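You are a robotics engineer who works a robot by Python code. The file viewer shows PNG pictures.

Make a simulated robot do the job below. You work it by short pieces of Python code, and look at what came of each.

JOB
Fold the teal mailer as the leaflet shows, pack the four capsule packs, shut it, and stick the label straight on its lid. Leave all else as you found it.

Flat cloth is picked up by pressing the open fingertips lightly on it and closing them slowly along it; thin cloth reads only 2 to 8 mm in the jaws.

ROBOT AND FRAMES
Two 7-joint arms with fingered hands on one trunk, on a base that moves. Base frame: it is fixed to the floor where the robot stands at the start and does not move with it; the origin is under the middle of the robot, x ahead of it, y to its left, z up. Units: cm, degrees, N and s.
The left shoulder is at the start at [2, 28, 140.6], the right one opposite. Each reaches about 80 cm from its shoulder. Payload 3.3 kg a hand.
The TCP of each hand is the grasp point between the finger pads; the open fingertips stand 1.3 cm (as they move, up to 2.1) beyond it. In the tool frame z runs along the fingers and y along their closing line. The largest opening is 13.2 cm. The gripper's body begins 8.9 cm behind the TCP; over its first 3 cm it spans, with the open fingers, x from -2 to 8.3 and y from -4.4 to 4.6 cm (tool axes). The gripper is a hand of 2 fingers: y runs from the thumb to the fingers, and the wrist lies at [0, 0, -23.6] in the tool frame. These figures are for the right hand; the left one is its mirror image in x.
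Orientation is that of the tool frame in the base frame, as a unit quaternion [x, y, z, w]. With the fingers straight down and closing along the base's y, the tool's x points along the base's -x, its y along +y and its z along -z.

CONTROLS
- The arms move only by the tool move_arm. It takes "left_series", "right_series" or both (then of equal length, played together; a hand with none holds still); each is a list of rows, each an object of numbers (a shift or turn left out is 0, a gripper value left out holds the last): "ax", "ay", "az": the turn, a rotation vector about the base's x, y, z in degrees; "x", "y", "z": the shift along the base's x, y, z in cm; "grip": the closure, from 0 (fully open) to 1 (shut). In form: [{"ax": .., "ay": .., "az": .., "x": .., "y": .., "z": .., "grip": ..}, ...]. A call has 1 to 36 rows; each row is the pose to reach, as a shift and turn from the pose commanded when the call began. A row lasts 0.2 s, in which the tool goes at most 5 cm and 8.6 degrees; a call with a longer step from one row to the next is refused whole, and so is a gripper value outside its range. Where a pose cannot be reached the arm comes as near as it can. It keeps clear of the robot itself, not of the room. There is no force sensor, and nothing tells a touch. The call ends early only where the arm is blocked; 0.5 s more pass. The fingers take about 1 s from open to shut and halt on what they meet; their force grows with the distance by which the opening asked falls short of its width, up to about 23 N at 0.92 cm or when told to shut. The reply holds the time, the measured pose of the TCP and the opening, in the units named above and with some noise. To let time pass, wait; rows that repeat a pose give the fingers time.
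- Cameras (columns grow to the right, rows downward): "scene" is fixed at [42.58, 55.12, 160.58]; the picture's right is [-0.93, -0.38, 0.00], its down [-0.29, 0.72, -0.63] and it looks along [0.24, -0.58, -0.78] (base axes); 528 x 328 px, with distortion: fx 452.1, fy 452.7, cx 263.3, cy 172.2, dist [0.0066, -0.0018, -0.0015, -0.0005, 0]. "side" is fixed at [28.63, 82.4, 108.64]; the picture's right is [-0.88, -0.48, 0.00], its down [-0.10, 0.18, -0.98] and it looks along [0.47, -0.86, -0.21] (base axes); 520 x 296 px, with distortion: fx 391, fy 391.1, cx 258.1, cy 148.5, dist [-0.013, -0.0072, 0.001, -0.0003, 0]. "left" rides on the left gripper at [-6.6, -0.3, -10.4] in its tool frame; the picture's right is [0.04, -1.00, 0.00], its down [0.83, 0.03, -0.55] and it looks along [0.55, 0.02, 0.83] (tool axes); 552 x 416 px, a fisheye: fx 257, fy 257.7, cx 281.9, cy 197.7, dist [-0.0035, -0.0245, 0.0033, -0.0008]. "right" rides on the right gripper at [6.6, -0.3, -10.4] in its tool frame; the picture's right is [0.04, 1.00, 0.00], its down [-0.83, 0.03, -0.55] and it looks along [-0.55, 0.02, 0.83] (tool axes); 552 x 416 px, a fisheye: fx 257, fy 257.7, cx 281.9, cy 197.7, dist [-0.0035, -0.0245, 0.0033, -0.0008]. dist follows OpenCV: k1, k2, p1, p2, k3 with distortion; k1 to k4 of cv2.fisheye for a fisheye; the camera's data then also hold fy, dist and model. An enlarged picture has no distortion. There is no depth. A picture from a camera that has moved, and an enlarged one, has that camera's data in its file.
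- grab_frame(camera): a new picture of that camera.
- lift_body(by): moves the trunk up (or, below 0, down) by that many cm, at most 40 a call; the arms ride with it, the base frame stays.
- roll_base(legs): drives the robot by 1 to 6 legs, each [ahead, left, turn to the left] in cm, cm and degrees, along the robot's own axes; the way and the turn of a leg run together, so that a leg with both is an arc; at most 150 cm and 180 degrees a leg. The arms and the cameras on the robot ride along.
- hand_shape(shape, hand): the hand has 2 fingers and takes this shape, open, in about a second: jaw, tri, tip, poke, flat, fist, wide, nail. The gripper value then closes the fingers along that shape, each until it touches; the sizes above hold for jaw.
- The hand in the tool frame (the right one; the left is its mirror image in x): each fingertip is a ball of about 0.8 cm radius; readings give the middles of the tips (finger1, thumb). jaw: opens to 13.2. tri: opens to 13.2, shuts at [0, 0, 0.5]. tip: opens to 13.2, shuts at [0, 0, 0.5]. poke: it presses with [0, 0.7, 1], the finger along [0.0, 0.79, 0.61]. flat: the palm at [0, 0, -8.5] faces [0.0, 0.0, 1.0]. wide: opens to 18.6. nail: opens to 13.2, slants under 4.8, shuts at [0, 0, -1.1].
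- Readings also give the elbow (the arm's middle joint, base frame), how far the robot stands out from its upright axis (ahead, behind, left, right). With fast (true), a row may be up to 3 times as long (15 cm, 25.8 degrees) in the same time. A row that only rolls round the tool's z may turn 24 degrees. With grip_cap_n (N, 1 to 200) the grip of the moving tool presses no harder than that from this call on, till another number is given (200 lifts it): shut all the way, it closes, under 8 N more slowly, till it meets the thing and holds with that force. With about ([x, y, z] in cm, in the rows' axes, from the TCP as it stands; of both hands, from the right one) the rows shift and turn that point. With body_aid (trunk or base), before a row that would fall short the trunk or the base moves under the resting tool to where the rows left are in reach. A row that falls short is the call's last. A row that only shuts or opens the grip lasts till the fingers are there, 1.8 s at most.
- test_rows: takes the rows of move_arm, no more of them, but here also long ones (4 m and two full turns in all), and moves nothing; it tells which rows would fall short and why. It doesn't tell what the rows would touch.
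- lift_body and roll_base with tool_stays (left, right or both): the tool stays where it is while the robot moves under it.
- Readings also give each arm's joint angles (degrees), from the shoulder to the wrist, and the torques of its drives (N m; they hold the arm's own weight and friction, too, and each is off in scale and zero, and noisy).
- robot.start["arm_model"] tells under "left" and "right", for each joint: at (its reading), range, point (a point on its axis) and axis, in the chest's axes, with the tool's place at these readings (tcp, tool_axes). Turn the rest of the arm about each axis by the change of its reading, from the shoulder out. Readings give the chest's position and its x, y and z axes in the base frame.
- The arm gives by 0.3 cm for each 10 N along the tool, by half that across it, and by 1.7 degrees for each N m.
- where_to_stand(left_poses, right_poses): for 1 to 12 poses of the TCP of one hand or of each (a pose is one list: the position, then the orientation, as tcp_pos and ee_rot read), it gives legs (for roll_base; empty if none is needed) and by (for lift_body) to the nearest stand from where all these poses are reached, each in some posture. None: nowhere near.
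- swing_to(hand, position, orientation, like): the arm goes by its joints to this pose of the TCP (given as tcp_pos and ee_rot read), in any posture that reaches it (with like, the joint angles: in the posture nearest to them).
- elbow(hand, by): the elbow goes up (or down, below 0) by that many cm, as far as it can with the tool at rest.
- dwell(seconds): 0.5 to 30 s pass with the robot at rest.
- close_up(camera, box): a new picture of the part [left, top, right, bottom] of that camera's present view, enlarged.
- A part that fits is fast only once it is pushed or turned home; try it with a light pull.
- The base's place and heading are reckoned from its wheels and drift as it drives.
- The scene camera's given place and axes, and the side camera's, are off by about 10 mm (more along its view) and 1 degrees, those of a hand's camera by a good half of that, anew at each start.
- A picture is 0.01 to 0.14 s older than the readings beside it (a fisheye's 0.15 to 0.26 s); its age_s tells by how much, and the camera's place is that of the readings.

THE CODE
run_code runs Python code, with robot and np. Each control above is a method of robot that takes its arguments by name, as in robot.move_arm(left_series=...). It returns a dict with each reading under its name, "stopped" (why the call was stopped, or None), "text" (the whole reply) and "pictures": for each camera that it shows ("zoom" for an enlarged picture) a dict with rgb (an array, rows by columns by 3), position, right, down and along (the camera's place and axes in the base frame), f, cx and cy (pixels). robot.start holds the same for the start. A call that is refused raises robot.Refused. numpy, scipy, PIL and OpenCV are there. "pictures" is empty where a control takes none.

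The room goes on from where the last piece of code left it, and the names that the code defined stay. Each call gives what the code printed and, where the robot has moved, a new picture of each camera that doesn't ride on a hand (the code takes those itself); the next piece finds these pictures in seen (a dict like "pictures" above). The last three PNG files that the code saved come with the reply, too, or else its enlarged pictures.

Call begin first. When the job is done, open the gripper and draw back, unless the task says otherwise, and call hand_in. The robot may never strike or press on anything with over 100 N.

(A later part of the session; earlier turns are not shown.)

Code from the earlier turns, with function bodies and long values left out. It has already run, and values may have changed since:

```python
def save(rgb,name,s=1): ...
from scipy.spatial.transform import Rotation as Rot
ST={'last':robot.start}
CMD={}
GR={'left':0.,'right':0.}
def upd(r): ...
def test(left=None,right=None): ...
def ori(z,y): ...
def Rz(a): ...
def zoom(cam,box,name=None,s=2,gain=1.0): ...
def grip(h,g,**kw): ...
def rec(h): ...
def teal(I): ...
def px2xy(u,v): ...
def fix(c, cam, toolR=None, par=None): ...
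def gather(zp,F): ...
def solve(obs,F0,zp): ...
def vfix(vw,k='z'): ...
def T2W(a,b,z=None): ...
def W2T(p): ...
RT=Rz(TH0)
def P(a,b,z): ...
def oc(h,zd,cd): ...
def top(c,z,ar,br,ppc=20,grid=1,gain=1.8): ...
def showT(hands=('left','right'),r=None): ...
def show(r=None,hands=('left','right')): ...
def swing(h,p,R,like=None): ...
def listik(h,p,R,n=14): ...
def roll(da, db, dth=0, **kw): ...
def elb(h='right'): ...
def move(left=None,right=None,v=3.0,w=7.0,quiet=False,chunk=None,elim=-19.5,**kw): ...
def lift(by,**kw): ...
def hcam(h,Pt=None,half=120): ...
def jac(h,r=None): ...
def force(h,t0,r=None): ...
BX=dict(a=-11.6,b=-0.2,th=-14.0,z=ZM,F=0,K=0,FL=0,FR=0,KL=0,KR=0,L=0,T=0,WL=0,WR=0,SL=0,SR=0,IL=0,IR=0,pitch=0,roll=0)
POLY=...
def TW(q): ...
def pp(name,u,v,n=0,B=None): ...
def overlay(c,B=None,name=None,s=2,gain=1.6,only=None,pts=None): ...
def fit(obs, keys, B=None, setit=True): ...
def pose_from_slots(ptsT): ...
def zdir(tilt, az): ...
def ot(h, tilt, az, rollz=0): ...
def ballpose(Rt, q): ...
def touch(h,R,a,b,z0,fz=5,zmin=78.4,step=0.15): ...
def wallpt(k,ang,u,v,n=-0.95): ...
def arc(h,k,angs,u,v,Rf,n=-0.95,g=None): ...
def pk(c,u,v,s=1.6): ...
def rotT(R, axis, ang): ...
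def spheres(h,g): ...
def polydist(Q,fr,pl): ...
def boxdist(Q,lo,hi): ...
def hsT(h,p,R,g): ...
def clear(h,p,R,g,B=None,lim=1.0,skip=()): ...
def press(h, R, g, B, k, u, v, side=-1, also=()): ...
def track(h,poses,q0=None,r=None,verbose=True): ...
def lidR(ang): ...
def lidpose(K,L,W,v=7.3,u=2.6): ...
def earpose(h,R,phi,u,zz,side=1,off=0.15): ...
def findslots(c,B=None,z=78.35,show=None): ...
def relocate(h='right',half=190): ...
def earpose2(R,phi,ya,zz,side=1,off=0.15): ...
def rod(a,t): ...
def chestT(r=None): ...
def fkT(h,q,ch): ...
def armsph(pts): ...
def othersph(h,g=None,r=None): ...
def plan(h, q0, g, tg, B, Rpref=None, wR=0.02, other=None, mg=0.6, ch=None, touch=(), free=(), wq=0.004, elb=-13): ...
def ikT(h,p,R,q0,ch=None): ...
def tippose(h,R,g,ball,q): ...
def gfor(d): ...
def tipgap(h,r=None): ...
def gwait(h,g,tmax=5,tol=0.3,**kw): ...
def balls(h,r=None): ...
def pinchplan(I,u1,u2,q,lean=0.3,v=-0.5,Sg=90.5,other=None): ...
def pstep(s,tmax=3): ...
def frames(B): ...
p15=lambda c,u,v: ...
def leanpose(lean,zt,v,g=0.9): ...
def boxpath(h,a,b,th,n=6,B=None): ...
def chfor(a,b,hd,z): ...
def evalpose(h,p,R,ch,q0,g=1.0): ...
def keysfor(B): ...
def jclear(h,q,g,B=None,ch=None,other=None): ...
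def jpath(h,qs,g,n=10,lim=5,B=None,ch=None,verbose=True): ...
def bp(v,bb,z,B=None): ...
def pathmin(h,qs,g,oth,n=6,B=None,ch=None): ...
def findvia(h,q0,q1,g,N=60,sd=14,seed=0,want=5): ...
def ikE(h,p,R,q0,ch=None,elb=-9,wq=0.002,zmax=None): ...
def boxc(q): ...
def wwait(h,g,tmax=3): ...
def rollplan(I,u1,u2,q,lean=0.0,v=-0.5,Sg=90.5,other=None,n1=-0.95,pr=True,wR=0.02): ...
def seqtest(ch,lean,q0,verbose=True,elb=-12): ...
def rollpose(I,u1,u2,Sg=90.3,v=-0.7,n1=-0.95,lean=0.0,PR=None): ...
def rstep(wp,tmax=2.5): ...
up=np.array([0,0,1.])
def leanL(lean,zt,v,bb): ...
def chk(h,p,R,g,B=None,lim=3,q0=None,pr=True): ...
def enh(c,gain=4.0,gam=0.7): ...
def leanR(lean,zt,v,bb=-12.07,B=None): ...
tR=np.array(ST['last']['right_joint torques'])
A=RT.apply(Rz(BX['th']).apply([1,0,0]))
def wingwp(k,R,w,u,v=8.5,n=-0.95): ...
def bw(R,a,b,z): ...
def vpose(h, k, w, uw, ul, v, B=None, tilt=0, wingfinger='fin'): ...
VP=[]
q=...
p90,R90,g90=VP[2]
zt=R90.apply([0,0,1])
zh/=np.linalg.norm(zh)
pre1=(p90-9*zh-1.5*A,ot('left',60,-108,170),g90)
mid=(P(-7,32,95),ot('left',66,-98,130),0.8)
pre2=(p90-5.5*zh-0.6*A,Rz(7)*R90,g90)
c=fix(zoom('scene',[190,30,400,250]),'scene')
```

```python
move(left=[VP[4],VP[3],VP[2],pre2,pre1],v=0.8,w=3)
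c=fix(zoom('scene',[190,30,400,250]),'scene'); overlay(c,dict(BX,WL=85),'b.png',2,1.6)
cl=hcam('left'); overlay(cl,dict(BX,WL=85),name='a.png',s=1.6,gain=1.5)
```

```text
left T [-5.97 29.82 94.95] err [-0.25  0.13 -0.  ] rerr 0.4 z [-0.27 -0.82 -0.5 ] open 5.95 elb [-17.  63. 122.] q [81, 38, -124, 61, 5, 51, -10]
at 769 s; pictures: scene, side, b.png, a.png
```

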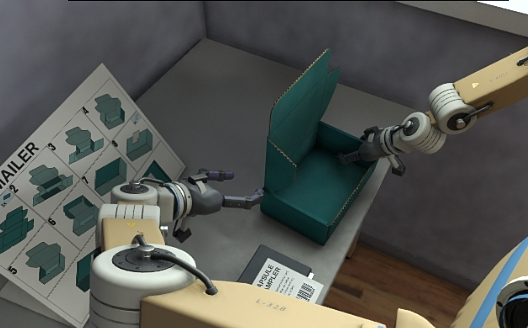

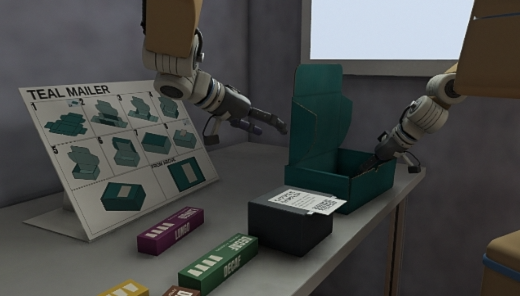

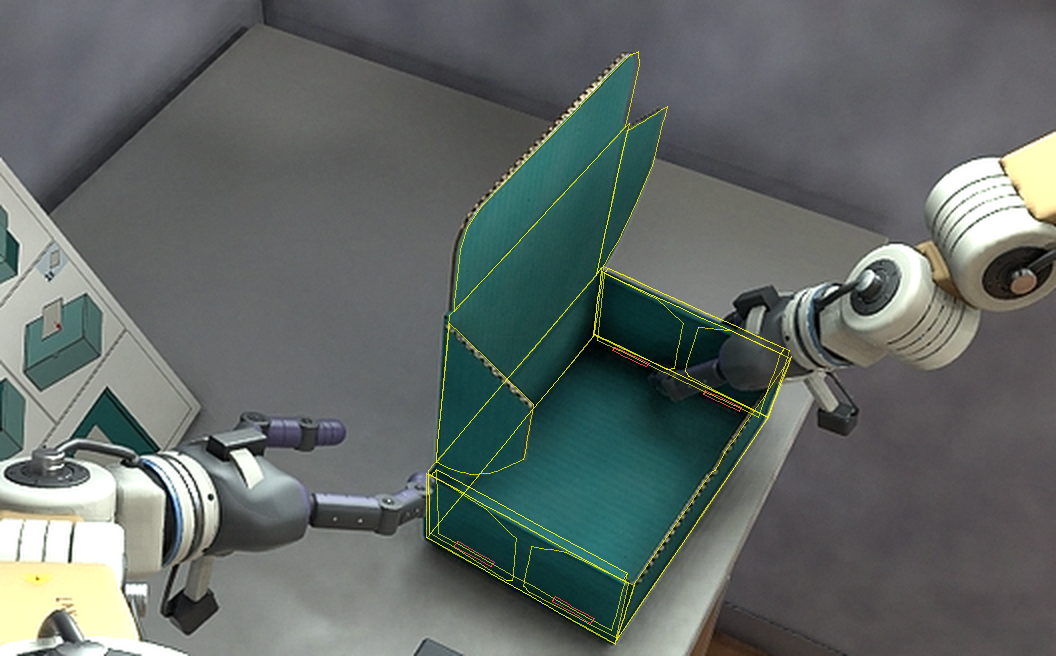

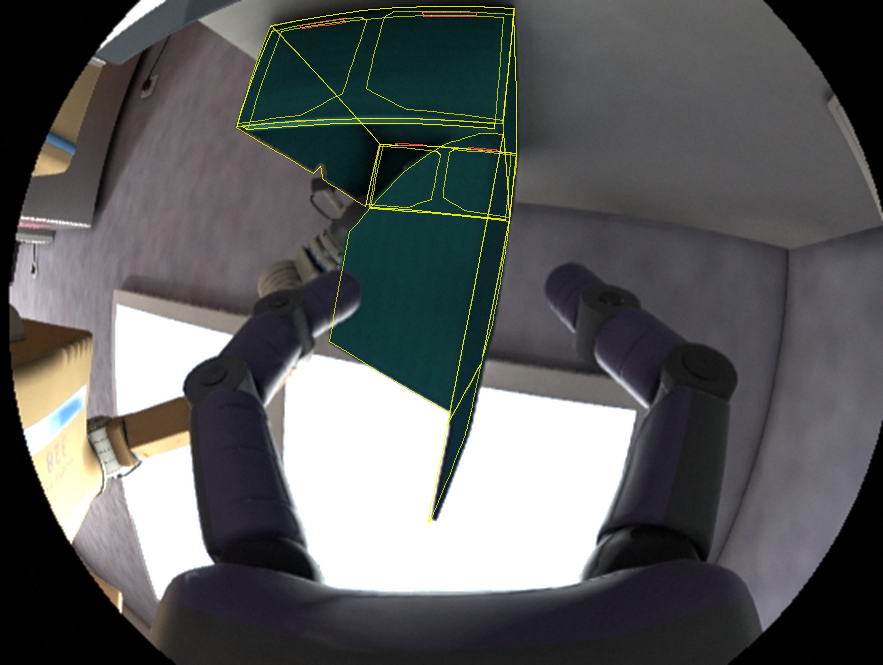

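```python
BX.update(WL=85,L=3)
def flappose(T,lam,lead=0,u=4.2,v=0.5,g=1.0,back=0):
    B=dict(BX,T=T); o,U,V,N=frames(dict(BX,T=T+lead))['T']; z=-np.cos(np.radians(lam))*U-np.sin(np.radians(lam))*V
    R=RT*ori(z,N); return (ballpose(R,pp('T',u,v,0,B)-back*z),R,g),B
o,U,V,N=frames(BX)['T']; print(U,V,N)
q=np.array(ST['last']['left_joint angles']); FP=[]
wp,B=flappose(0,48,g=0.6,back=8); q,e,o=chk('left',*wp,B,q0=q,lim=2); fpre=wp
for T,lam,lead in [(0,45,0),(15,43,6),(30,40,8),(50,35,8),(70,30,6),(90,25,4),(108,22,0)]:
    wp,B=flappose(T,lam,lead); print(T,end=''); q,e,o=chk('left',*wp,B,q0=q,lim=2.5); FP.append(wp)
```

```text
[-0.04  0.    1.  ] [0.09 1.   0.  ] [-0.99  0.09 -0.04]
   [ -7.7  17.6 111.3] q [112, 26, -122, 82, -18, 23, 6] e 0.00 elb [-17.  58. 136.] {}
0   [ -8.   11.6 106. ] q [104, 12, -123, 67, -18, 24, 6] e 0.00 elb [-18.  51. 133.] {'T': 'thuT -0.4'}
15   [ -9.2  11.7 105.8] q [109, 12, -127, 87, -18, -6, 1] e 0.00 elb [-18.  51. 135.] {'T': 'thuT -0.4'}
30   [-10.3  11.8 105.3] q [110, 7, -129, 97, -21, -30, 0] e 0.00 elb [-19.  49. 136.] {'T': 'thuT -0.4'}
50   [-11.5  11.9 104.2] q [104, -4, -128, 98, -38, -57, 5] e 0.00 elb [-21.  44. 133.] {'T': 'thuT -0.4'}
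70   [-12.2  11.9 102.8] q [88, -7, -124, 90, -41, -83, -10] e 0.00 elb [-22.  42. 125.] {'T': 'thuT -0.4'}
90   [-12.5  11.9 101.2] q [77, -18, -137, 71, -36, -96, -13] e 0.01 elb [-27.  39. 119.] {'T': 'thuT -0.4'}
108   [-12.2  11.9  99.8] q [70, -23, -147, 58, -27, -100, -20] e 1.68 elb [-30.  38. 116.] {'T': 'finT -0.9'}
at 769 s; pictures: none, as the robot has not moved
```

```python
for v,lams in [(-3,(48,48,48,50,52,54,55)),(0,(48,48,50,55,58,60,60))]:
    q=np.array(ST['last']['left_joint angles']); FP=[]; print('v',v)
    for (T,lead),lam in zip([(0,0),(15,6),(30,8),(50,8),(70,4),(90,-2),(108,-8)],lams):
        wp,B=flappose(T,lam,lead,v=v,u=4.8); print(T,end=''); q,e,o=chk('left',*wp,B,q0=q,lim=2.5); FP.append(wp)
```

```text
v -3
0   [ -8.4   8.2 106.6] q [101, 7, -122, 59, -16, 25, 7] e 0.00 elb [-19.  48. 132.] {'T': 'cam -1.5'}
15   [ -9.7   8.3 106.3] q [106, 9, -126, 81, -13, -5, 0] e 0.00 elb [-19.  49. 134.] {'T': 'cam -1.4'}
30   [-10.9   8.4 105.7] q [106, 7, -129, 92, -9, -28, -9] e 0.00 elb [-19.  49. 134.] {'T': 'cam -1.4'}
50   [-12.2   8.5 104.5] q [95, 8, -131, 96, 9, -50, -42] e 0.00 elb [-18.  49. 128.] {'T': 'cam -1.7'}
70   [-13.    8.6 102.9] q [79, 8, -131, 89, 43, -50, -86] e 0.00 elb [-19.  49. 120.] {'T': 'cam -1.9'}
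90   [-13.2   8.6 101.2] q [67, 6, -130, 76, 58, -38, -109] e 0.00 elb [-22.  49. 114.] {'T': 'cam -2.0', 'WL': 'cam 0.9'}
108   [-12.9   8.6  99.7] q [58, 3, -129, 60, 64, -27, -116] e 0.00 elb [-24.  49. 110.] {'T': 'cam -1.9', 'WL': 'cam -0.5'}
v 0
0   [ -8.1  11.1 106.6] q [103, 14, -122, 68, -15, 23, 6] e 0.00 elb [-18.  51. 132.] {'T': 'thuT -0.3'}
15   [ -9.4  11.3 106.3] q [107, 15, -126, 88, -12, -7, -3] e 0.00 elb [-18.  52. 134.] {'T': 'thuT -0.4'}
30   [-10.6  11.4 105.7] q [105, 15, -129, 98, -4, -29, -17] e 0.00 elb [-17.  52. 133.] {'T': 'thuT -0.4'}
50   [-11.9  11.5 104.5] q [91, 18, -130, 100, 23, -43, -58] e 0.00 elb [-17.  53. 126.] {'T': 'thuT -0.4'}
70   [-12.7  11.6 102.9] q [77, 17, -130, 94, 46, -38, -92] e 0.00 elb [-18.  54. 119.] {'T': 'thuT -0.4', 'WL': 'cam 2.2'}
90   [-12.9  11.7 101.2] q [67, 15, -129, 82, 57, -28, -110] e 0.00 elb [-20.  53. 115.] {'T': 'thuT -0.3', 'WL': 'cam 0.7'}
108   [-12.6  11.6  99.7] q [60, 11, -129, 68, 63, -20, -118] e 0.00 elb [-22.  52. 111.] {'T': 'thuT -0.4', 'WL': 'cam -0.1'}
at 769 s; pictures: none, as the robot has not moved
```

```python
best=None
for v in (1,2,3,4.5):
  for le in (45,52,60):
    q=np.array(ST['last']['left_joint angles']); mn=9; em=0; j6=0; txt=''
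    for (T,lead),lam in zip([(0,0),(15,6),(30,8),(50,8),(70,4),(90,-2),(108,-8)],np.interp(range(7),[0,2,5,6],[48,48,le,le])):
        wp,B=flappose(T,lam,lead,v=v,u=5.2); q,e,o=chk('left',*wp,B,q0=q,pr=False); em=max(em,e); j6=min(j6,q[5])
        Q,r_,L=hsT('left',*wp); m_=np.array([l in('cam','body','bump','wrist') for l in L]); dT=(polydist(Q,frames(B)['T'],POLY['T'])[0]-r_-0.15)[m_].min()
        d=min(dT,o['WL'][0],o['L'][0])
        if d<mn: mn=d; txt='T%d dT %.1f WL %s %.1f'%(T,dT,o['WL'][1],o['WL'][0])
    print(v,le,'clear %.1f'%mn,txt,'e %.2f j6 %d'%(em,j6),np.round(q))
```

```text
1 45 clear 0.6 T108 dT 2.1 WL cam 0.6 e 0.00 j6 -58 [  45.    7. -111.   67.   69.  -22. -138.]
1 52 clear 0.6 T108 dT 1.8 WL cam 0.6 e 0.00 j6 -52 [  53.   10. -122.   70.   68.  -24. -129.]
1 60 clear 0.8 T108 dT 1.5 WL cam 0.8 e 0.00 j6 -47 [  60.   13. -129.   71.   65.  -20. -120.]
2 45 clear 1.5 T108 dT 3.1 WL cam 1.5 e 0.00 j6 -57 [  44.    9. -109.   70.   68.  -20. -140.]
2 52 clear 1.6 T108 dT 2.7 WL cam 1.6 e 0.00 j6 -51 [  52.   12. -121.   72.   68.  -22. -131.]
2 60 clear 1.2 T108 dT 2.5 WL body 1.2 e 0.00 j6 -47 [  59.   15. -129.   73.   65.  -19. -121.]
3 45 clear 2.4 T108 dT 4.0 WL cam 2.4 e 0.00 j6 -56 [  43.   11. -107.   73.   68.  -18. -142.]
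3 52 clear 2.3 T108 dT 3.7 WL fin0 2.3 e 0.00 j6 -51 [  52.   14. -119.   75.   68.  -20. -132.]
3 60 clear 1.1 T108 dT 3.0 WL fin0 1.1 e 0.00 j6 -47 [  59.   16. -129.   75.   66.  -18. -122.]
4.5 45 clear 2.2 T108 dT 5.0 WL fin0 2.2 e 0.00 j6 -55 [  41.   14. -105.   77.   68.  -16. -144.]
4.5 52 clear 1.3 T108 dT 4.4 WL fin0 1.3 e 0.00 j6 -51 [  50.   18. -117.   78.   68.  -18. -135.]
4.5 60 clear 0.3 T108 dT 4.0 WL fin0 0.3 e 0.00 j6 -46 [  59.   19. -128.   78.   66.  -16. -124.]
at 769 s; pictures: none, as the robot has not moved
```

```python
FP=[flappose(T,48,lead,v=3,u=5.2)[0] for T,lead in [(0,0),(15,6),(30,8),(50,8),(70,4),(90,-2),(108,-8)]]
fpre,_=flappose(0,48,0,v=3,u=5.2,g=0.65,back=8)
hi=(P(-7,29,108),ot('left',55,-100,175),0.6); chk('left',*hi); chk('left',*fpre)
move(left=[hi,fpre],v=2,w=6,quiet=True)
cl=hcam('left'); overlay(cl,name='a.png',s=1.4,gain=1.5)
move(left=[(FP[0][0],FP[0][1],0.65)],v=1.0)
gwait('left',0.88,tmax=1.5); grip('left',1.0,grip_cap_n=12); upd(robot.dwell(seconds=1.0)); print(ST['last']['left_opening'],tipgap('left'))
z0=zoom('side',[240,30,430,220]); save(enh(z0,2.0,0.9),'c.png',1.5)
```

```text
[ -7.  29. 108.] q [108, 47, -125, 90, -12, 33, -5] e 0.00 elb [-17.  68. 132.] {}
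   [ -7.5  20.1 112.3] q [114, 31, -123, 86, -19, 24, 5] e 0.00 elb [-17.  60. 137.] {}
left T [ -8.02  14.18 106.97] err [-0.18  0.05  0.02] rerr 0.2 z [-0.04 -0.74 -0.67] open 4.63 elb [-17.  55. 133.] q [104, 21, -119, 76, -18, 20, 3]
   g 0.88 gap 3.12 want 3.16 after 0.5 s [[0.04, 1.49, 0.45], [-0.05, -1.63, 0.36]]
0.13 1.3982131454109563
at 780 s; pictures: scene, side, a.png, c.png
```

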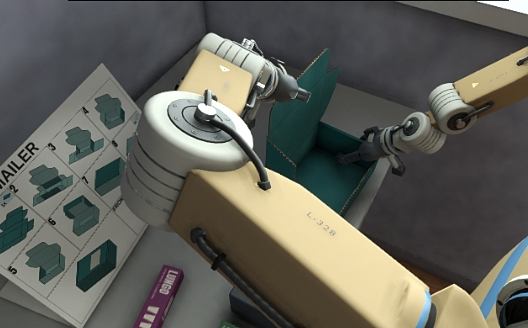

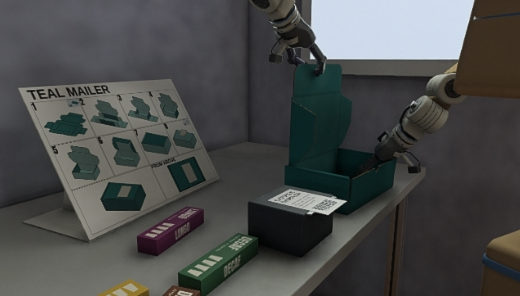

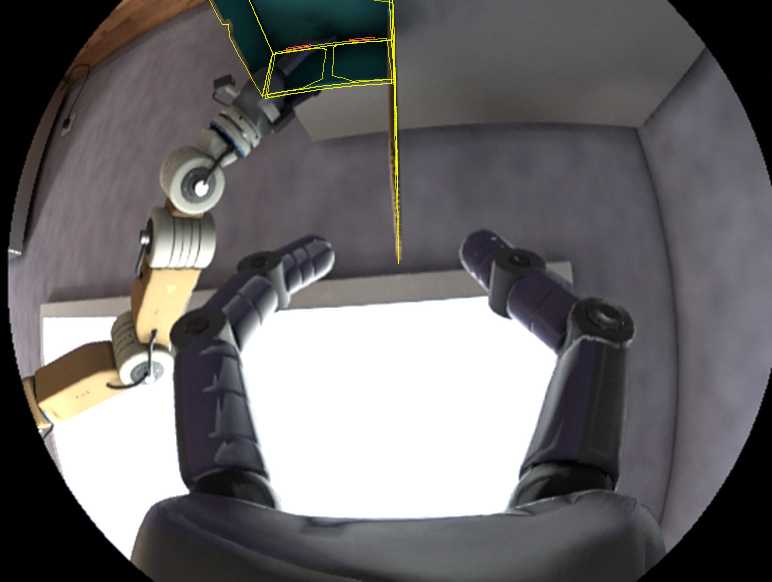

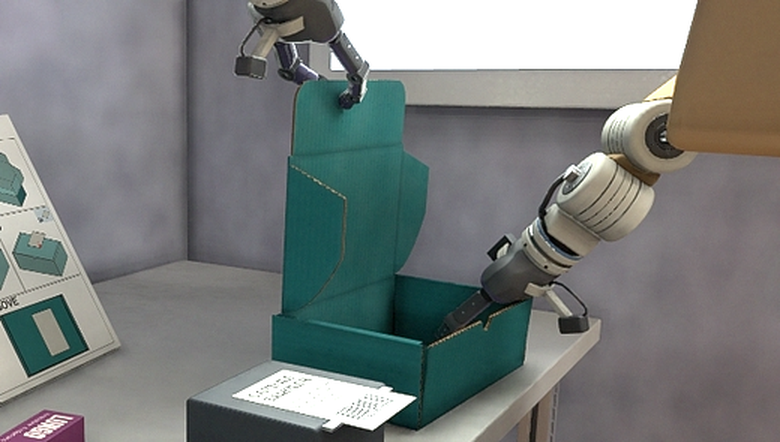

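```python
move(left=FP[1:5],v=0.5,w=3)
z0=fix(zoom('side',[240,30,430,220]),'side') if False else zoom('side',[240,30,430,220]); save(enh(z0,2.0,0.9),'c.png',1.5)
cl=hcam('left'); overlay(cl,dict(BX,T=70),name='a.png',s=1.4,gain=1.5)
c=fix(zoom('scene',[190,30,400,250]),'scene'); overlay(c,dict(BX,T=70),'b.png',1.6,1.6)
```

```text
left T [-12.94  14.83 103.33] err [-0.09  0.22  0.26] rerr 0.5 z [ 0.57 -0.81 -0.16] open 0.04 elb [-18.  53. 120.] q [78, 16, -135, 103, 60, -54, -103]
at 786 s; pictures: scene, side, c.png, a.png, b.png
```

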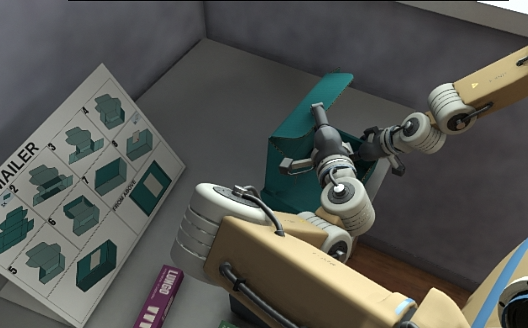

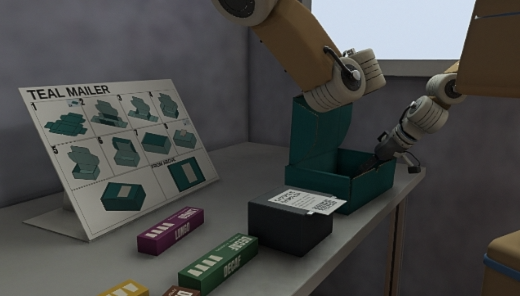

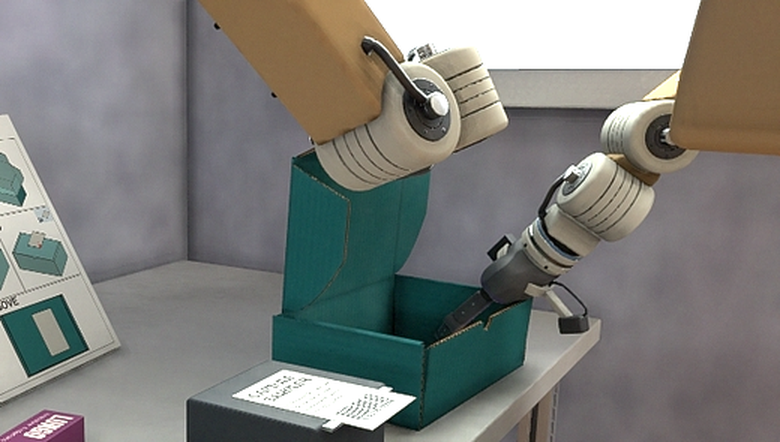

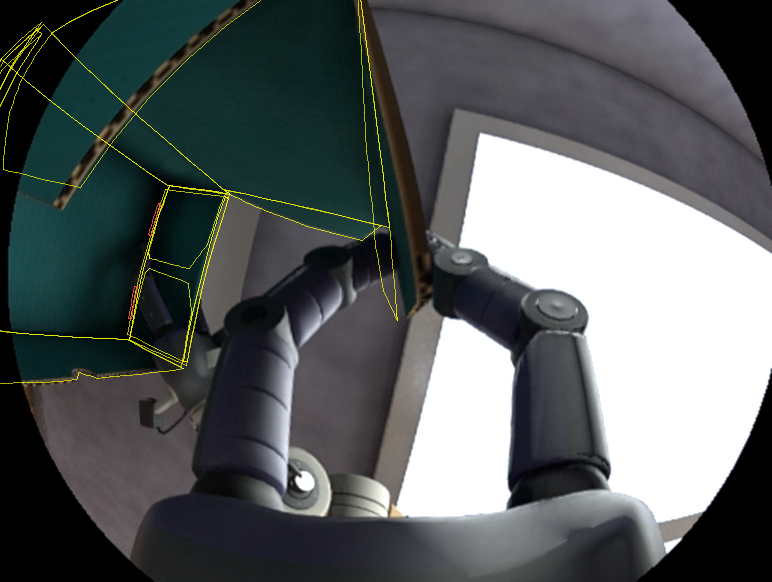

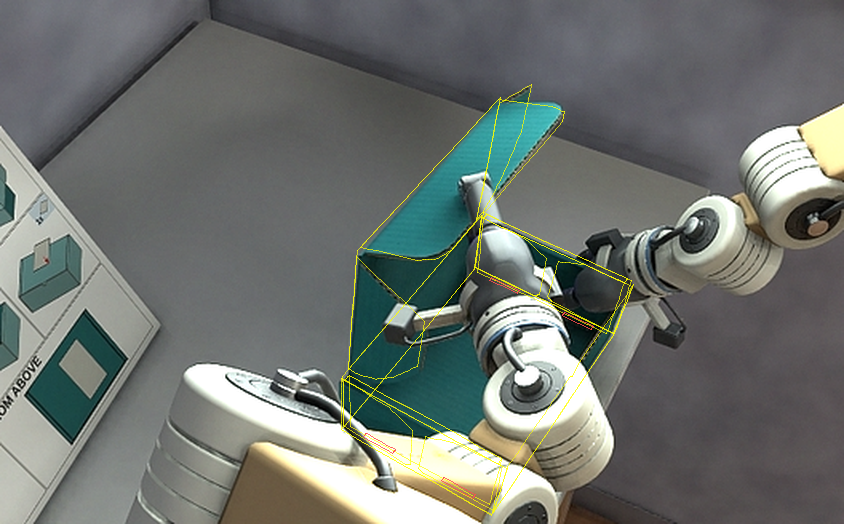

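```python
endwp=flappose(111,48,-6,v=3,u=5.2)[0]; chk('left',*endwp,dict(BX,T=111),lim=5)
move(left=[FP[5],endwp],v=0.5,w=3)
cl=hcam('left'); overlay(cl,dict(BX,T=108),name='a.png',s=1.4,gain=1.5)
c=fix(zoom('scene',[190,30,400,250]),'scene'); overlay(c,dict(BX,T=108),'b.png',1.6,1.6)
move(left=[FP[5],flappose(74,48,0,v=3,u=5.2)[0]],v=0.6,w=3)
gwait('left',0.7,tmax=1.5,grip_cap_n=200)
wp=flappose(72,48,0,v=3,u=5.2,g=0.7,back=7)[0]; move(left=[wp],v=1.0)
c=fix(zoom('scene',[190,30,400,250]),'scene'); overlay(c,dict(BX,T=68),'c.png',1.6,1.6)
```

```text
[-12.7  14.6  99.3] q [46, 10, -115, 65, 71, -16, -136] e 0.00 elb [-27.  53. 107.] {'L': 'finT 3.8', 'T': 'thuT -0.3', 'WL': 'cam 2.3', 'disp': 'j5 2.2', 'label': 'j5 0.2'}
left T [-12.71  14.68  99.39] err [-0.06  0.09  0.13] rerr 0.2 z [ 0.57 -0.8   0.2 ] open 0.04 elb [-26.  52. 108.] q [50, 9, -125, 66, 77, -24, -133]
left T [-13.03  14.79 102.67] err [-0.08  0.18 -0.05] rerr 0.2 z [ 0.58 -0.8  -0.15] open 0.02 elb [-20.  57. 113.] q [60, 23, -110, 103, 51, -45, -121]
   g 0.70 gap 5.53 want 5.55 after 0.0 s [[-0.03, 2.8, 0.46], [0.02, -2.73, 0.51]]
left T [-16.86  20.29 104.07] err [ 0.04  0.08 -0.09] rerr 0.4 z [ 0.57 -0.8  -0.18] open 3.92 elb [-21.  61. 112.] q [56, 29, -113, 121, 67, -47, -139]
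at 795 s; pictures: scene, side, a.png, b.png, c.png
```

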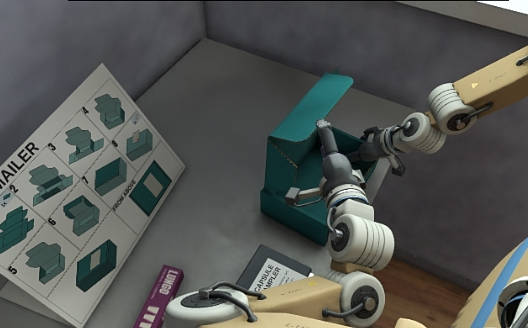

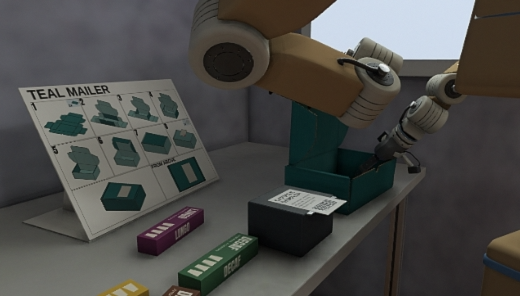

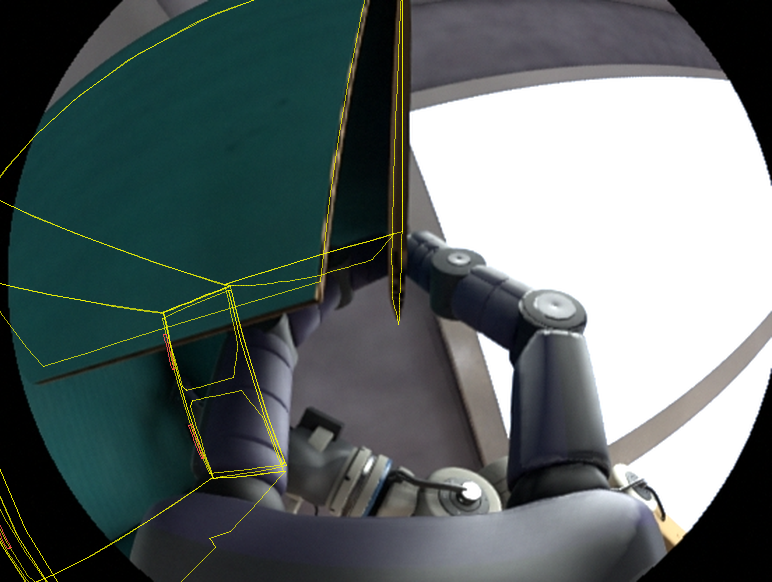

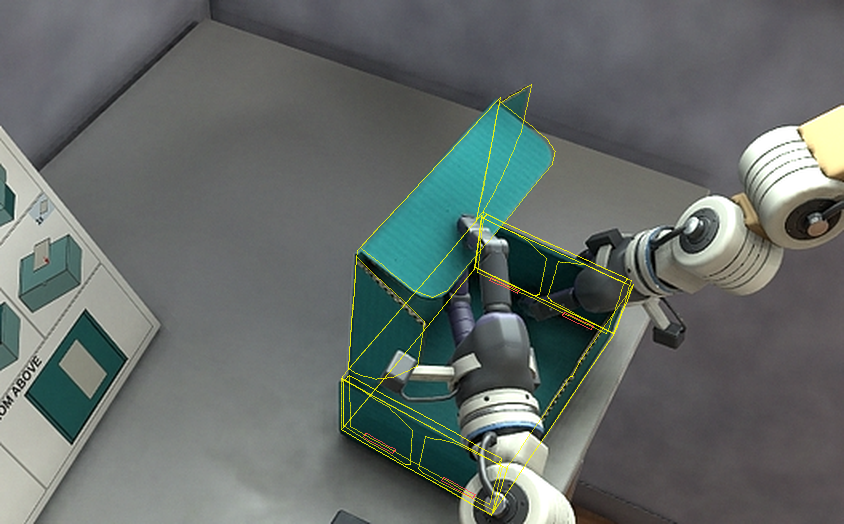

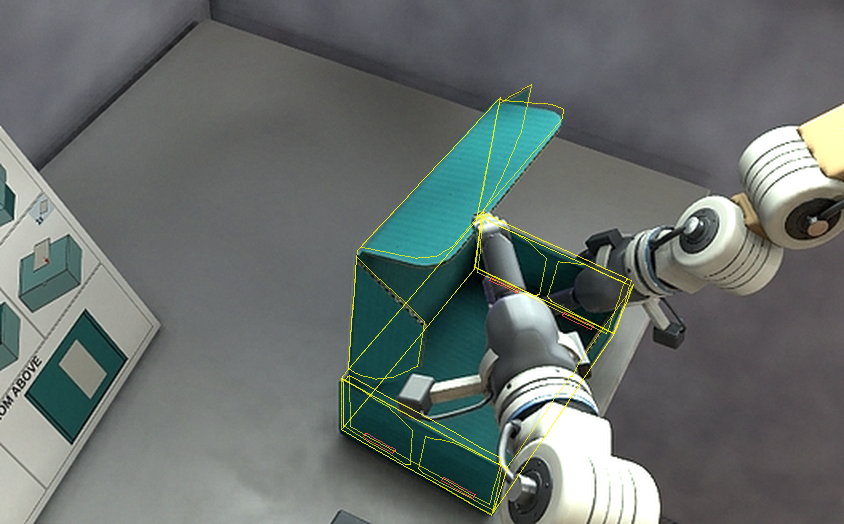

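```python
BX['T']=76
def safe(h,wps,B=None,lim=1.0,ignore=(),pr=False):
    q=np.array(ST['last'][h+'_joint angles'],float); cur=(CMD[h][0],CMD[h][1],GR[h]); worst={}; em=0
    for wp in wps:
        g=wp[2] if len(wp)>2 and wp[2] is not None else cur[2]; R=wp[1] if wp[1] is not None else cur[1]; rv=(R*cur[1].inv()).as_rotvec()
        n=max(1,int(np.ceil(max(np.linalg.norm(wp[0]-cur[0])/2.5,np.degrees(np.linalg.norm(rv))/15))))
        for t in np.arange(1,n+1)/n:
            q,e,o=chk(h,cur[0]+(wp[0]-cur[0])*t,Rot.from_rotvec(rv*t)*cur[1],cur[2]+(g-cur[2])*t,B,q0=q,pr=pr); em=max(em,e)
            for k,(d,l) in o.items():
                if d<worst.get(k,(99,))[0]: worst[k]=(round(float(d),1),l)
        cur=(wp[0],R,g)
    bad={k:v for k,v in worst.items() if v[0]<(lim+2 if k in('wall','window','label','disp') else lim) and k not in ignore}
    print('safe?',h,'e %.2f'%em,'q',np.round(q).astype(int).tolist(),{k:v for k,v in worst.items() if v[0]<3.5})
    if bad or em>0.3: raise RuntimeError('not safe: %s e %.2f'%(bad,em))
    return q
Rp=leanL(55,92,-6,6)[1]; Rp=ot('left',58,-68,180)
wps=[(P(-20,27,105),ot('left',72,-60,235),0.65),(P(-19,35,101),Rp,0.65)]
print(np.degrees((wps[0][1]*CMD['left'][1].inv()).magnitude()))
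safe('left',wps); move(left=wps,v=2,w=7)
z0=zoom('side',[235,175,365,255]); save(enh(z0,1.4,1.0),'c.png',1.5)
```

```text
23.892025837519277
safe? left e 0.00 q [87, 67, -129, 140, 10, -35, -20] {}
left T [-18.92  35.24 100.92] err [ 0.08  0.24 -0.08] rerr 0.2 z [ 0.32 -0.79 -0.53] open 4.62 elb [-23.  78. 124.] q [83, 70, -123, 142, 7, -35, -20]
at 798 s; pictures: scene, side, c.png
```

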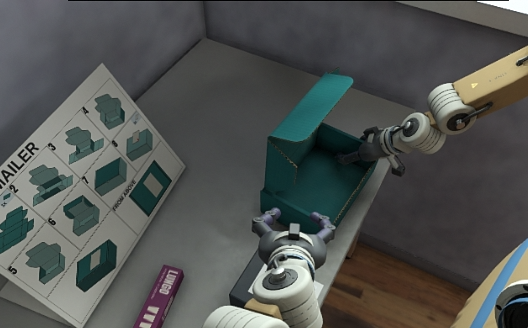

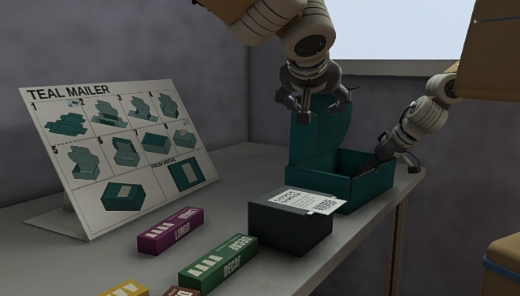

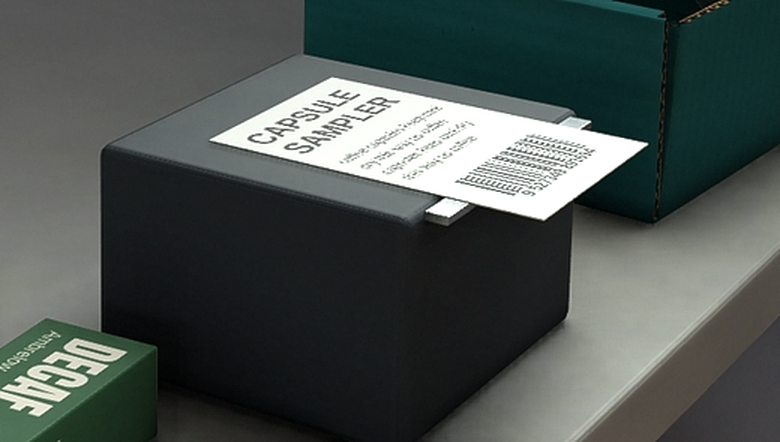

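```python
move(right=[(CMD['right'][0]+0.7*up-0.3*A,None,None)],v=0.3,quiet=True); print(force('right',tR))
BX.update(a=-13.87,b=11.9,th=-12.06)
pth=boxpath('right',-14,13.5,-40,n=4); B=dict(BX)
for t,wp in zip(np.linspace(0,1,5)[1:],pth): chk('right',*wp[:2],1.0,dict(BX,a=-13.87-0.13*t,b=11.9+1.6*t,th=-12.06-27.94*t),lim=0)
move(right=pth,v=0.8,w=2.5); BX.update(a=-14,b=13.5,th=-40)
gwait('right',0.86,tmax=1.5)
p,R=leanR(20,80.5,-1.0,bb=-12.1); safe('right',[(p,R,0.86)],lim=0.3,ignore=('SR','IR','FR','KR','PR','F')); move(right=[(p,R,0.86)],v=0.5,w=3)
grip('right',1.0); upd(robot.dwell(seconds=1.0))
pth=boxpath('right',-13.3,15.5,-71,n=4); q=np.array(ST['last']['right_joint angles'])
for t,wp in zip(np.linspace(0,1,5)[1:],pth): q,e,o=chk('right',*wp[:2],1.0,dict(BX,a=-14+0.7*t,b=13.5+2*t,th=-40-31*t),lim=0,q0=q)
test(right=pth)
c=fix(robot.grab_frame(camera='scene')['pictures']['scene'],'scene'); overlay(c,BX,'a.png',2,1.6)
```

```text
[-1.61 -0.18  2.02]
   [-17.6   0.8  80.3] q [70, 12, -119, 72, -21, -41, 41] e 0.00 elb [-48.  -5. 116.] {'KR': 'thuT -0.4', 'SR': 'thuT -0.7', 'IR': 'finT -0.6'}
   [-19.    1.7  80.3] q [67, 11, -113, 74, -29, -50, 47] e 0.00 elb [-48.  -5. 115.] {'KR': 'thuT -0.4', 'SR': 'thuT -0.7', 'IR': 'finT -0.6'}
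   [-20.4   2.8  80.3] q [62, 10, -105, 74, -36, -59, 50] e 0.00 elb [-49.  -3. 113.] {'KR': 'thuT -0.4', 'SR': 'thuT -0.7', 'IR': 'finT -0.6'}
   [-21.6   4.1  80.3] q [54, 8, -93, 73, -38, -69, 47] e 0.00 elb [-50.  -2. 110.] {'KR': 'thuT -0.4', 'SR': 'thuT -0.7', 'IR': 'finT -0.6'}
right T [-21.59   4.2   80.25] err [ 0.01  0.14 -0.06] rerr 0.4 z [ 0.51 -0.43 -0.74] open 0.71 elb [-49.  -2. 112.] q [58, 6, -98, 72, -45, -67, 59]
   g 0.86 gap 3.33 want 3.43 after 0.0 s [[0.0, 1.6, 0.5], [0.01, -1.73, 0.51]]
safe? right e 0.00 q [62, 4, -83, 60, -67, -44, 58] {'base': (1.1, 'finT'), 'F': (1.7, 'cam'), 'FR': (0.7, 'thuT'), 'KR': (0.8, 'thuT'), 'SR': (0.4, 'thuT'), 'PR': (1.9, 'body'), 'IR': (0.4, 'finT'), 'table': (1.4, 'finT')}
right T [-22.73   5.22  80.97] err [-0.06  0.24  0.02] rerr 0.3 z [ 0.27 -0.22 -0.94] open 1.74 elb [-47.  -1. 113.] q [59, 4, -77, 62, -69, -50, 56]
   [-23.6   6.7  81. ] q [61, 0, -81, 58, -72, -49, 69] e 0.00 elb [-46.   1. 114.] {'FR': 'thuT -0.4', 'SR': 'thuT -0.7', 'IR': 'finT -0.6'}
   [-24.3   8.6  81. ] q [67, -6, -95, 55, -74, -38, 89] e 0.00 elb [-44.   4. 116.] {'FR': 'thuT -0.4', 'SR': 'thuT -0.7', 'IR': 'finT -0.6'}
   [-24.8  10.6  81. ] q [69, -14, -103, 50, -75, -30, 102] e 0.01 elb [-43.   7. 117.] {'FR': 'thuT -0.4', 'SR': 'thuT -0.7', 'IR': 'finT -0.6'}
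   [-25.1  12.7  81. ] q [63, -19, -88, 37, -78, -44, 98] e 0.01 elb [-44.  10. 116.] {'FR': 'thuT -0.4', 'SR': 'thuT -0.7', 'IR': 'finT -0.6'}
right hand would fall short: row 4 (row 4: the arm would meet the robot's body; short by 1.2 cm and 4.0 degrees; the last pose is in reach with the trunk moved by -10.0 cm; with body_aid the robot looks for a place from which the rows are in reach)
right fingertips at the last pose, as now bent (base frame): [[45.9, -4.5, 80.6], [44.0, -4.9, 80.6]]
at 808 s; pictures: scene, side, a.png
```

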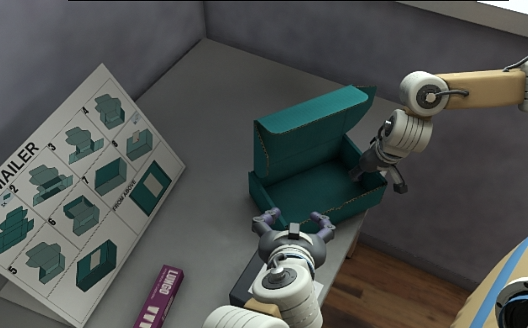

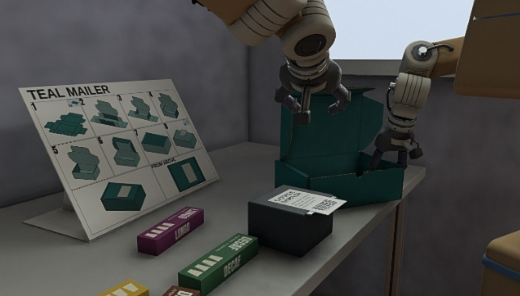

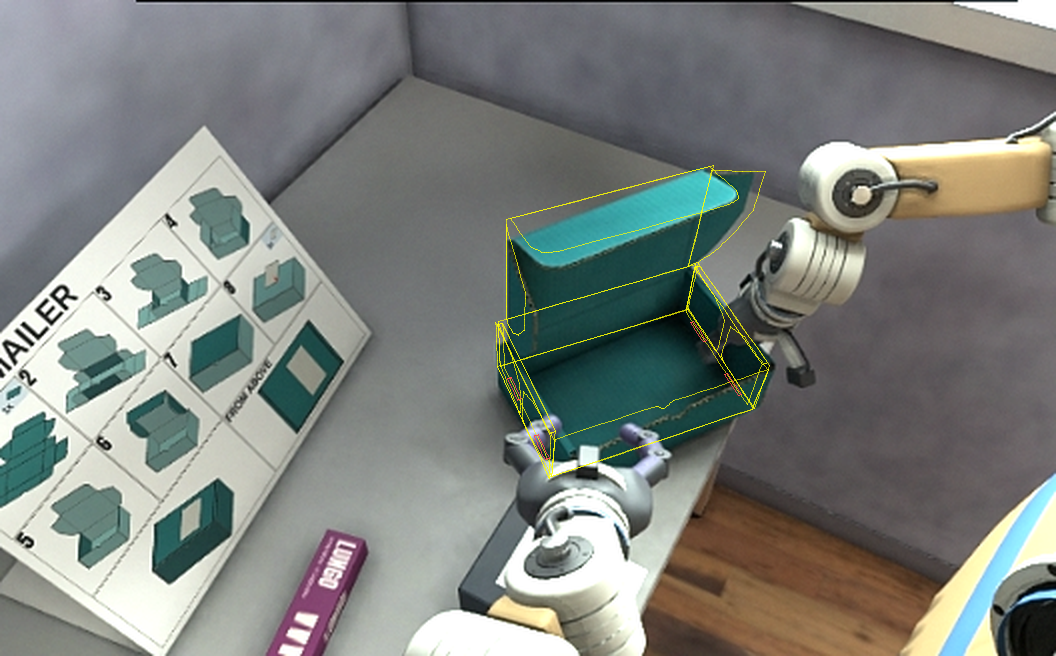

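```python
gwait('right',0.7,tmax=1.5,grip_cap_n=200); pR,Rr0=CMD['right']; Bv=RT.apply(Rz(-34).apply([0,1,0]))
Bn=dict(BX,a=-14.8,b=13.9,th=-33)
wps=[(pR+8*up,Rr0,0.7),(P(-31,3,93),ot('right',45,5,-90),0.6),(P(-35,4,94),ot('right',58,20,-180+20),0.55)]
safe('right',wps,Bn,ignore=('SR','IR','FR','KR','PR','base','table')); test(right=wps)
move(right=wps,v=1.5,w=6)
c=fix(zoom('scene',[225,60,405,260]),'scene'); overlay(c,Bn,'a.png',2,1.6)
```

```text
g 0.70 gap 5.51 want 5.55 after 0.0 s [[-0.01, 2.7, 0.54], [0.03, -2.81, 0.53]]
safe? right e 0.02 q [-5, 48, -17, 127, -36, -23, -21] {'base': (3.4, 'finT'), 'FR': (1.5, 'thuT'), 'KR': (2.5, 'thuT'), 'T': (3.3, 'bump'), 'SR': (1.2, 'thuT'), 'PR': (1.2, 'thuT'), 'IR': (1.8, 'finT'), 'window': (1.4, 'elbow')}
Traceback (most recent call last):
  File "code170", line 4, in <module>
    safe('right',wps,Bn,ignore=('SR','IR','FR','KR','PR','base','table')); test(right=wps)
    ~~~~^^^^^^^^^^^^^^^^^^^^^^^^^^^^^^^^^^^^^^^^^^^^^^^^^^^^^^^^^^^^^^^^^
  File "code168", line 14, in safe
    if bad or em>0.3: raise RuntimeError('not safe: %s e %.2f'%(bad,em))
                      ^^^^^^^^^^^^^^^^^^^^^^^^^^^^^^^^^^^^^^^^^^^^^^^^^^
RuntimeError: not safe: {'window': (1.4, 'elbow')} e 0.02
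at 809 s; pictures: scene, side
```

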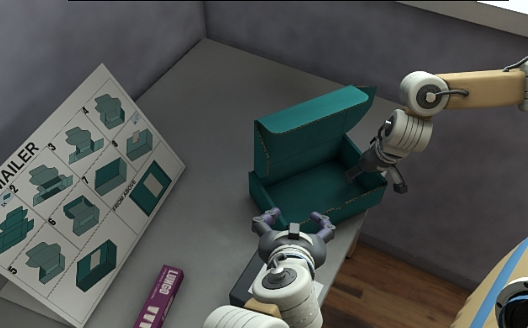

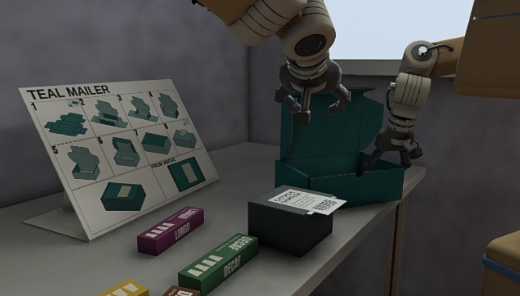

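```python
wps=[(pR+8*up,Rr0,0.7),(P(-26,7,90),ot('right',45,-15,-95),0.6),(P(-30,8,91),ot('right',62,0,-110),0.6),(P(-34,7,92),ot('right',66,10,-160),0.55)]
try: safe('right',wps,Bn,ignore=('SR','IR','FR','KR','PR','base','table'),pr=True)
except Exception as e: print(e)
test(right=wps);
```

```text
[-22.7   5.   83. ] q [68, 4, -89, 64, -71, -39, 67] e 0.00 elb [-46.  -1. 116.] {'FR': 'thuT 1.5', 'KR': 'thuT 2.5', 'SR': 'thuT 1.2', 'PR': 'thu2 2.0', 'IR': 'finT 1.8'}
   [-22.7   5.   85. ] q [77, 3, -103, 69, -69, -27, 79] e 0.00 elb [-44.  -1. 120.] {'FR': 'thuT 1.5', 'KR': 'thuT 2.5', 'SR': 'thuT 1.2', 'PR': 'thu2 1.5', 'IR': 'finT 1.8'}
   [-22.7   5.   87. ] q [84, 2, -110, 74, -67, -21, 86] e 0.00 elb [-44.  -1. 123.] {'FR': 'thuT 1.8', 'SR': 'thuT 1.2', 'PR': 'thuT 1.2', 'IR': 'finT 1.8'}
   [-22.7   5.   89. ] q [89, 2, -113, 77, -67, -16, 90] e 0.00 elb [-43.  -1. 126.] {'FR': 'thuT 3.0', 'SR': 'thuT 2.3', 'PR': 'thuT 2.3', 'IR': 'finT 2.7'}
   [-23.3   5.4  89.2] q [88, 8, -111, 88, -64, -25, 104] e 0.00 elb [-45.  -4. 125.] {'FR': 'thuT 2.5', 'SR': 'thuT 2.1', 'PR': 'thuT 2.1', 'IR': 'thuT 2.5'}
   [-24.    5.8  89.4] q [85, 13, -109, 96, -62, -34, 116] e 0.00 elb [-46.  -7. 124.] {'FR': 'thuT 2.2', 'SR': 'thuT 1.7', 'PR': 'thuT 1.7', 'IR': 'thuT 2.2'}
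   [-24.7   6.2  89.6] q [82, 17, -108, 103, -59, -44, 128] e 0.00 elb [-48.  -8. 123.] {'F': 'thuT 2.8', 'FR': 'thuT 1.7', 'SR': 'thuT 1.2', 'PR': 'thuT 1.2', 'IR': 'thuT 1.7'}
   [-25.3   6.6  89.8] q [78, 20, -107, 109, -57, -55, 138] e 0.00 elb [-49.  -9. 121.] {'F': 'thuT 1.7', 'FR': 'thuT 1.2', 'SR': 'thuT 0.7', 'PR': 'thuT 0.7', 'IR': 'thuT 1.2'}
   [-26.   7.  90.] q [73, 21, -105, 112, -55, -67, 147] e 0.00 elb [-50.  -9. 118.] {'F': 'thuT 0.7', 'FR': 'thuT 0.7', 'SR': 'thuT 0.2', 'PR': 'thuT 0.2', 'IR': 'thuT 0.6'}
   [-27.3   7.3  90.3] q [86, 18, -134, 118, -16, -71, 129] e 0.01 elb [-48.  -9. 123.] {'F': 'thuT 1.0', 'FR': 'thuT 1.2', 'SR': 'thuT 0.8', 'PR': 'thuT 0.9', 'IR': 'thuT 1.4'}
   [-28.7   7.7  90.7] q [92, -2, -147, 120, -44, -80, 172] e 1.04 elb [-43.  -1. 126.] {'F': 'thuT 1.9', 'FR': 'thuT 2.1', 'SR': 'thuT 1.8', 'PR': 'thuT 2.1', 'IR': 'thuT 2.4'}
   [-30.   8.  91.] q [86, -1, -147, 122, -54, -92, 172] e 1.82 elb [-43.  -1. 123.] {}
   [-31.    7.8  91.2] q [82, 1, -147, 122, -70, -100, 172] e 1.42 elb [-44.  -2. 121.] {}
   [-32.    7.5  91.5] q [79, 4, -147, 121, -84, -106, 171] e 0.86 elb [-45.  -3. 119.] {}
   [-33.    7.2  91.8] q [78, 6, -147, 123, -84, -110, 156] e 1.34 elb [-46.  -4. 119.] {}
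   [-34.   7.  92.] q [77, 8, -147, 125, -84, -113, 141] e 1.93 elb [-47.  -5. 119.] {}
safe? right e 1.93 q [77, 8, -147, 125, -84, -113, 141] {'base': (3.4, 'finT'), 'F': (0.7, 'thuT'), 'FR': (0.7, 'thuT'), 'KR': (2.5, 'thuT'), 'T': (3.3, 'bump'), 'SR': (0.2, 'thuT'), 'PR': (0.2, 'thuT'), 'IR': (0.6, 'thuT'), 'trunk': (3.4, 'j5')}
not safe: {'F': (0.7, 'thuT')} e 1.93
right hand would fall short: row 3 (row 3: joint 3 at its end (1 is at the shoulder); short by 2.0 cm and 15.0 degrees; another posture of the arm reaches the last pose; with body_aid the robot looks for a place from which the rows are in reach)
right fingertips at the last pose, as now bent (base frame): [[36.3, -6.7, 92.7], [35.9, -11.9, 91.0]]
at 809 s; pictures: scene, side
```

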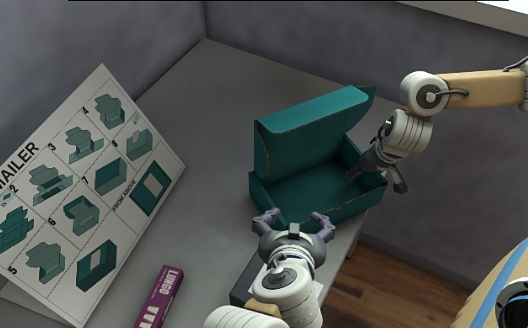

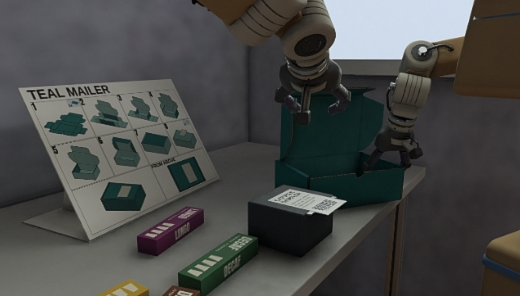

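```python
lift(8); show(ST['last'])
wps=[(P(-24,8,91),ot('right',25,10,-80),0.65),(P(-25.5,9,93.5),ot('right',42,24,-90),0.6),(P(-29,7,94.5),ot('right',65,24,-90),0.55),(P(-33,5,94),ot('right',68,20,-150),0.55)]
q=safe('right',wps,Bn,ignore=('SR','IR','FR','KR','PR','base','table'),pr=True)
test(right=wps);
```

```text
chest [-59.32  35.7  135.6 ] None
left T [-19.11  35.3  108.99] err [0. 0. 0.] rerr 0.0 z [ 0.32 -0.79 -0.53] open 4.62 elb [-26.  80. 128.] q [42, 72, -73, 141, -11, -35, -19]
right T [-22.69   5.23  89.02] err [0. 0. 0.] rerr 0.0 z [ 0.26 -0.22 -0.94] open 3.94 elb [-49.  -0. 118.] q [52, 4, -63, 61, -68, -60, 44]
   [-23.    5.9  89.5] q [47, 5, -53, 65, -68, -62, 50] e 0.00 elb [-51.  -0. 117.] {'FR': 'thuT 2.4', 'SR': 'thuT 2.0', 'PR': 'thuT 2.0', 'IR': 'thuT 2.3'}
   [-23.3   6.6  90. ] q [40, 6, -42, 70, -68, -65, 55] e 0.00 elb [-53.  -0. 115.] {'FR': 'thuT 2.3', 'SR': 'thuT 1.8', 'PR': 'thuT 1.8', 'IR': 'thuT 2.1'}
   [-23.7   7.3  90.5] q [34, 6, -33, 76, -67, -66, 60] e 0.00 elb [-55.   0. 113.] {'FR': 'thuT 2.3', 'SR': 'thuT 1.9', 'PR': 'thuT 1.9', 'IR': 'thuT 2.0'}
   [-24.   8.  91.] q [28, 6, -27, 82, -65, -65, 67] e 0.00 elb [-57.   1. 111.] {'F': 'thuT 2.7', 'FR': 'thuT 2.7', 'SR': 'thuT 2.4', 'PR': 'thuT 2.3', 'IR': 'thuT 2.3'}
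   [-24.8   8.5  92.2] q [23, 14, -29, 92, -60, -55, 56] e 0.00 elb [-61.  -1. 110.] {'PR': 'thuT 3.0', 'IR': 'thuT 3.0'}
   [-25.5   9.   93.5] q [19, 19, -28, 97, -55, -43, 42] e 0.00 elb [-64.  -3. 110.] {}
   [-27.3   8.   94. ] q [7, 24, -22, 101, -43, -28, 30] e 0.00 elb [-70.  -2. 109.] {}
   [-29.    7.   94.5] q [-2, 26, -18, 100, -37, -11, 21] e 0.00 elb [-74.  -2. 109.] {}
   [-30.    6.5  94.4] q [-4, 29, -19, 101, -33, -9, 7] e 0.00 elb [-75.  -2. 110.] {}
   [-31.    6.   94.2] q [-6, 31, -21, 102, -29, -8, -8] e 0.00 elb [-77.  -3. 110.] {}
   [-32.    5.5  94.1] q [-7, 34, -23, 103, -25, -5, -22] e 0.00 elb [-78.  -3. 111.] {}
   [-33.   5.  94.] q [-9, 36, -24, 103, -21, -2, -37] e 0.00 elb [-79.  -4. 111.] {}
safe? right e 0.00 q [-9, 36, -24, 103, -21, -2, -37] {'F': (2.7, 'thuT'), 'FR': (2.3, 'thuT'), 'SR': (1.8, 'thuT'), 'PR': (1.8, 'thuT'), 'IR': (2.0, 'thuT')}
every row is in reach
right fingertips at the last pose, as now bent (base frame): [[36.8, -9.1, 95.0], [37.0, -14.0, 92.5]]
at 811 s; pictures: scene, side
```

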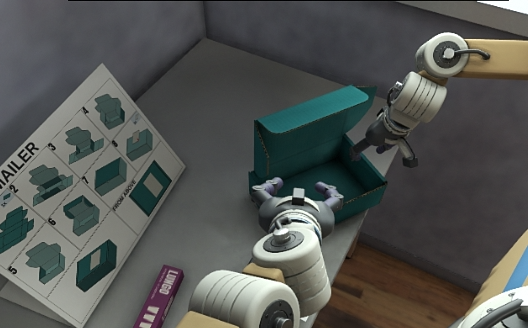

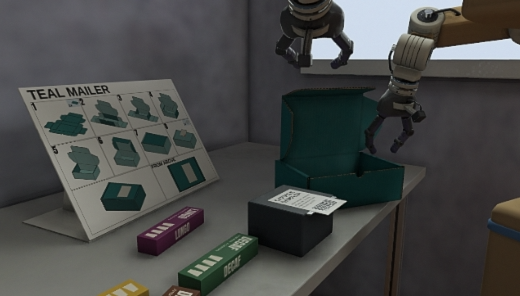

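```python
for wp in wps: move(right=[wp],v=1.2,w=5,chunk=4,elim=-13)
c=fix(zoom('scene',[225,60,405,260]),'scene'); overlay(c,Bn,'a.png',2,1.6)
cr=hcam('right'); overlay(cr,Bn,name='b.png',s=1.6)
```

```text
right T [-23.99   8.1   91.03] err [0.01 0.1  0.03] rerr 0.1 z [ 0.42  0.07 -0.91] open 4.56 elb [-56.  -2. 113.] q [34, 11, -38, 83, -67, -59, 80]
right T [-25.41   9.01  93.5 ] err [0.09 0.01 0.  ] rerr 0.4 z [ 0.61  0.27 -0.74] open 5.31 elb [-64.  -6. 112.] q [25, 26, -41, 99, -48, -39, 51]
right T [-29.01   7.    94.51] err [-0.01  0.    0.01] rerr 0.2 z [ 0.83  0.37 -0.42] open 5.93 elb [-74.  -6. 111.] q [4, 36, -35, 102, -22, -9, 29]
right T [-32.95   4.94  93.98] err [ 0.05 -0.06 -0.02] rerr 0.3 z [ 0.87  0.32 -0.38] open 5.92 elb [-77.  -8. 114.] q [-1, 46, -43, 104, -6, -1, -29]
at 824 s; pictures: scene, side, a.png, b.png
```

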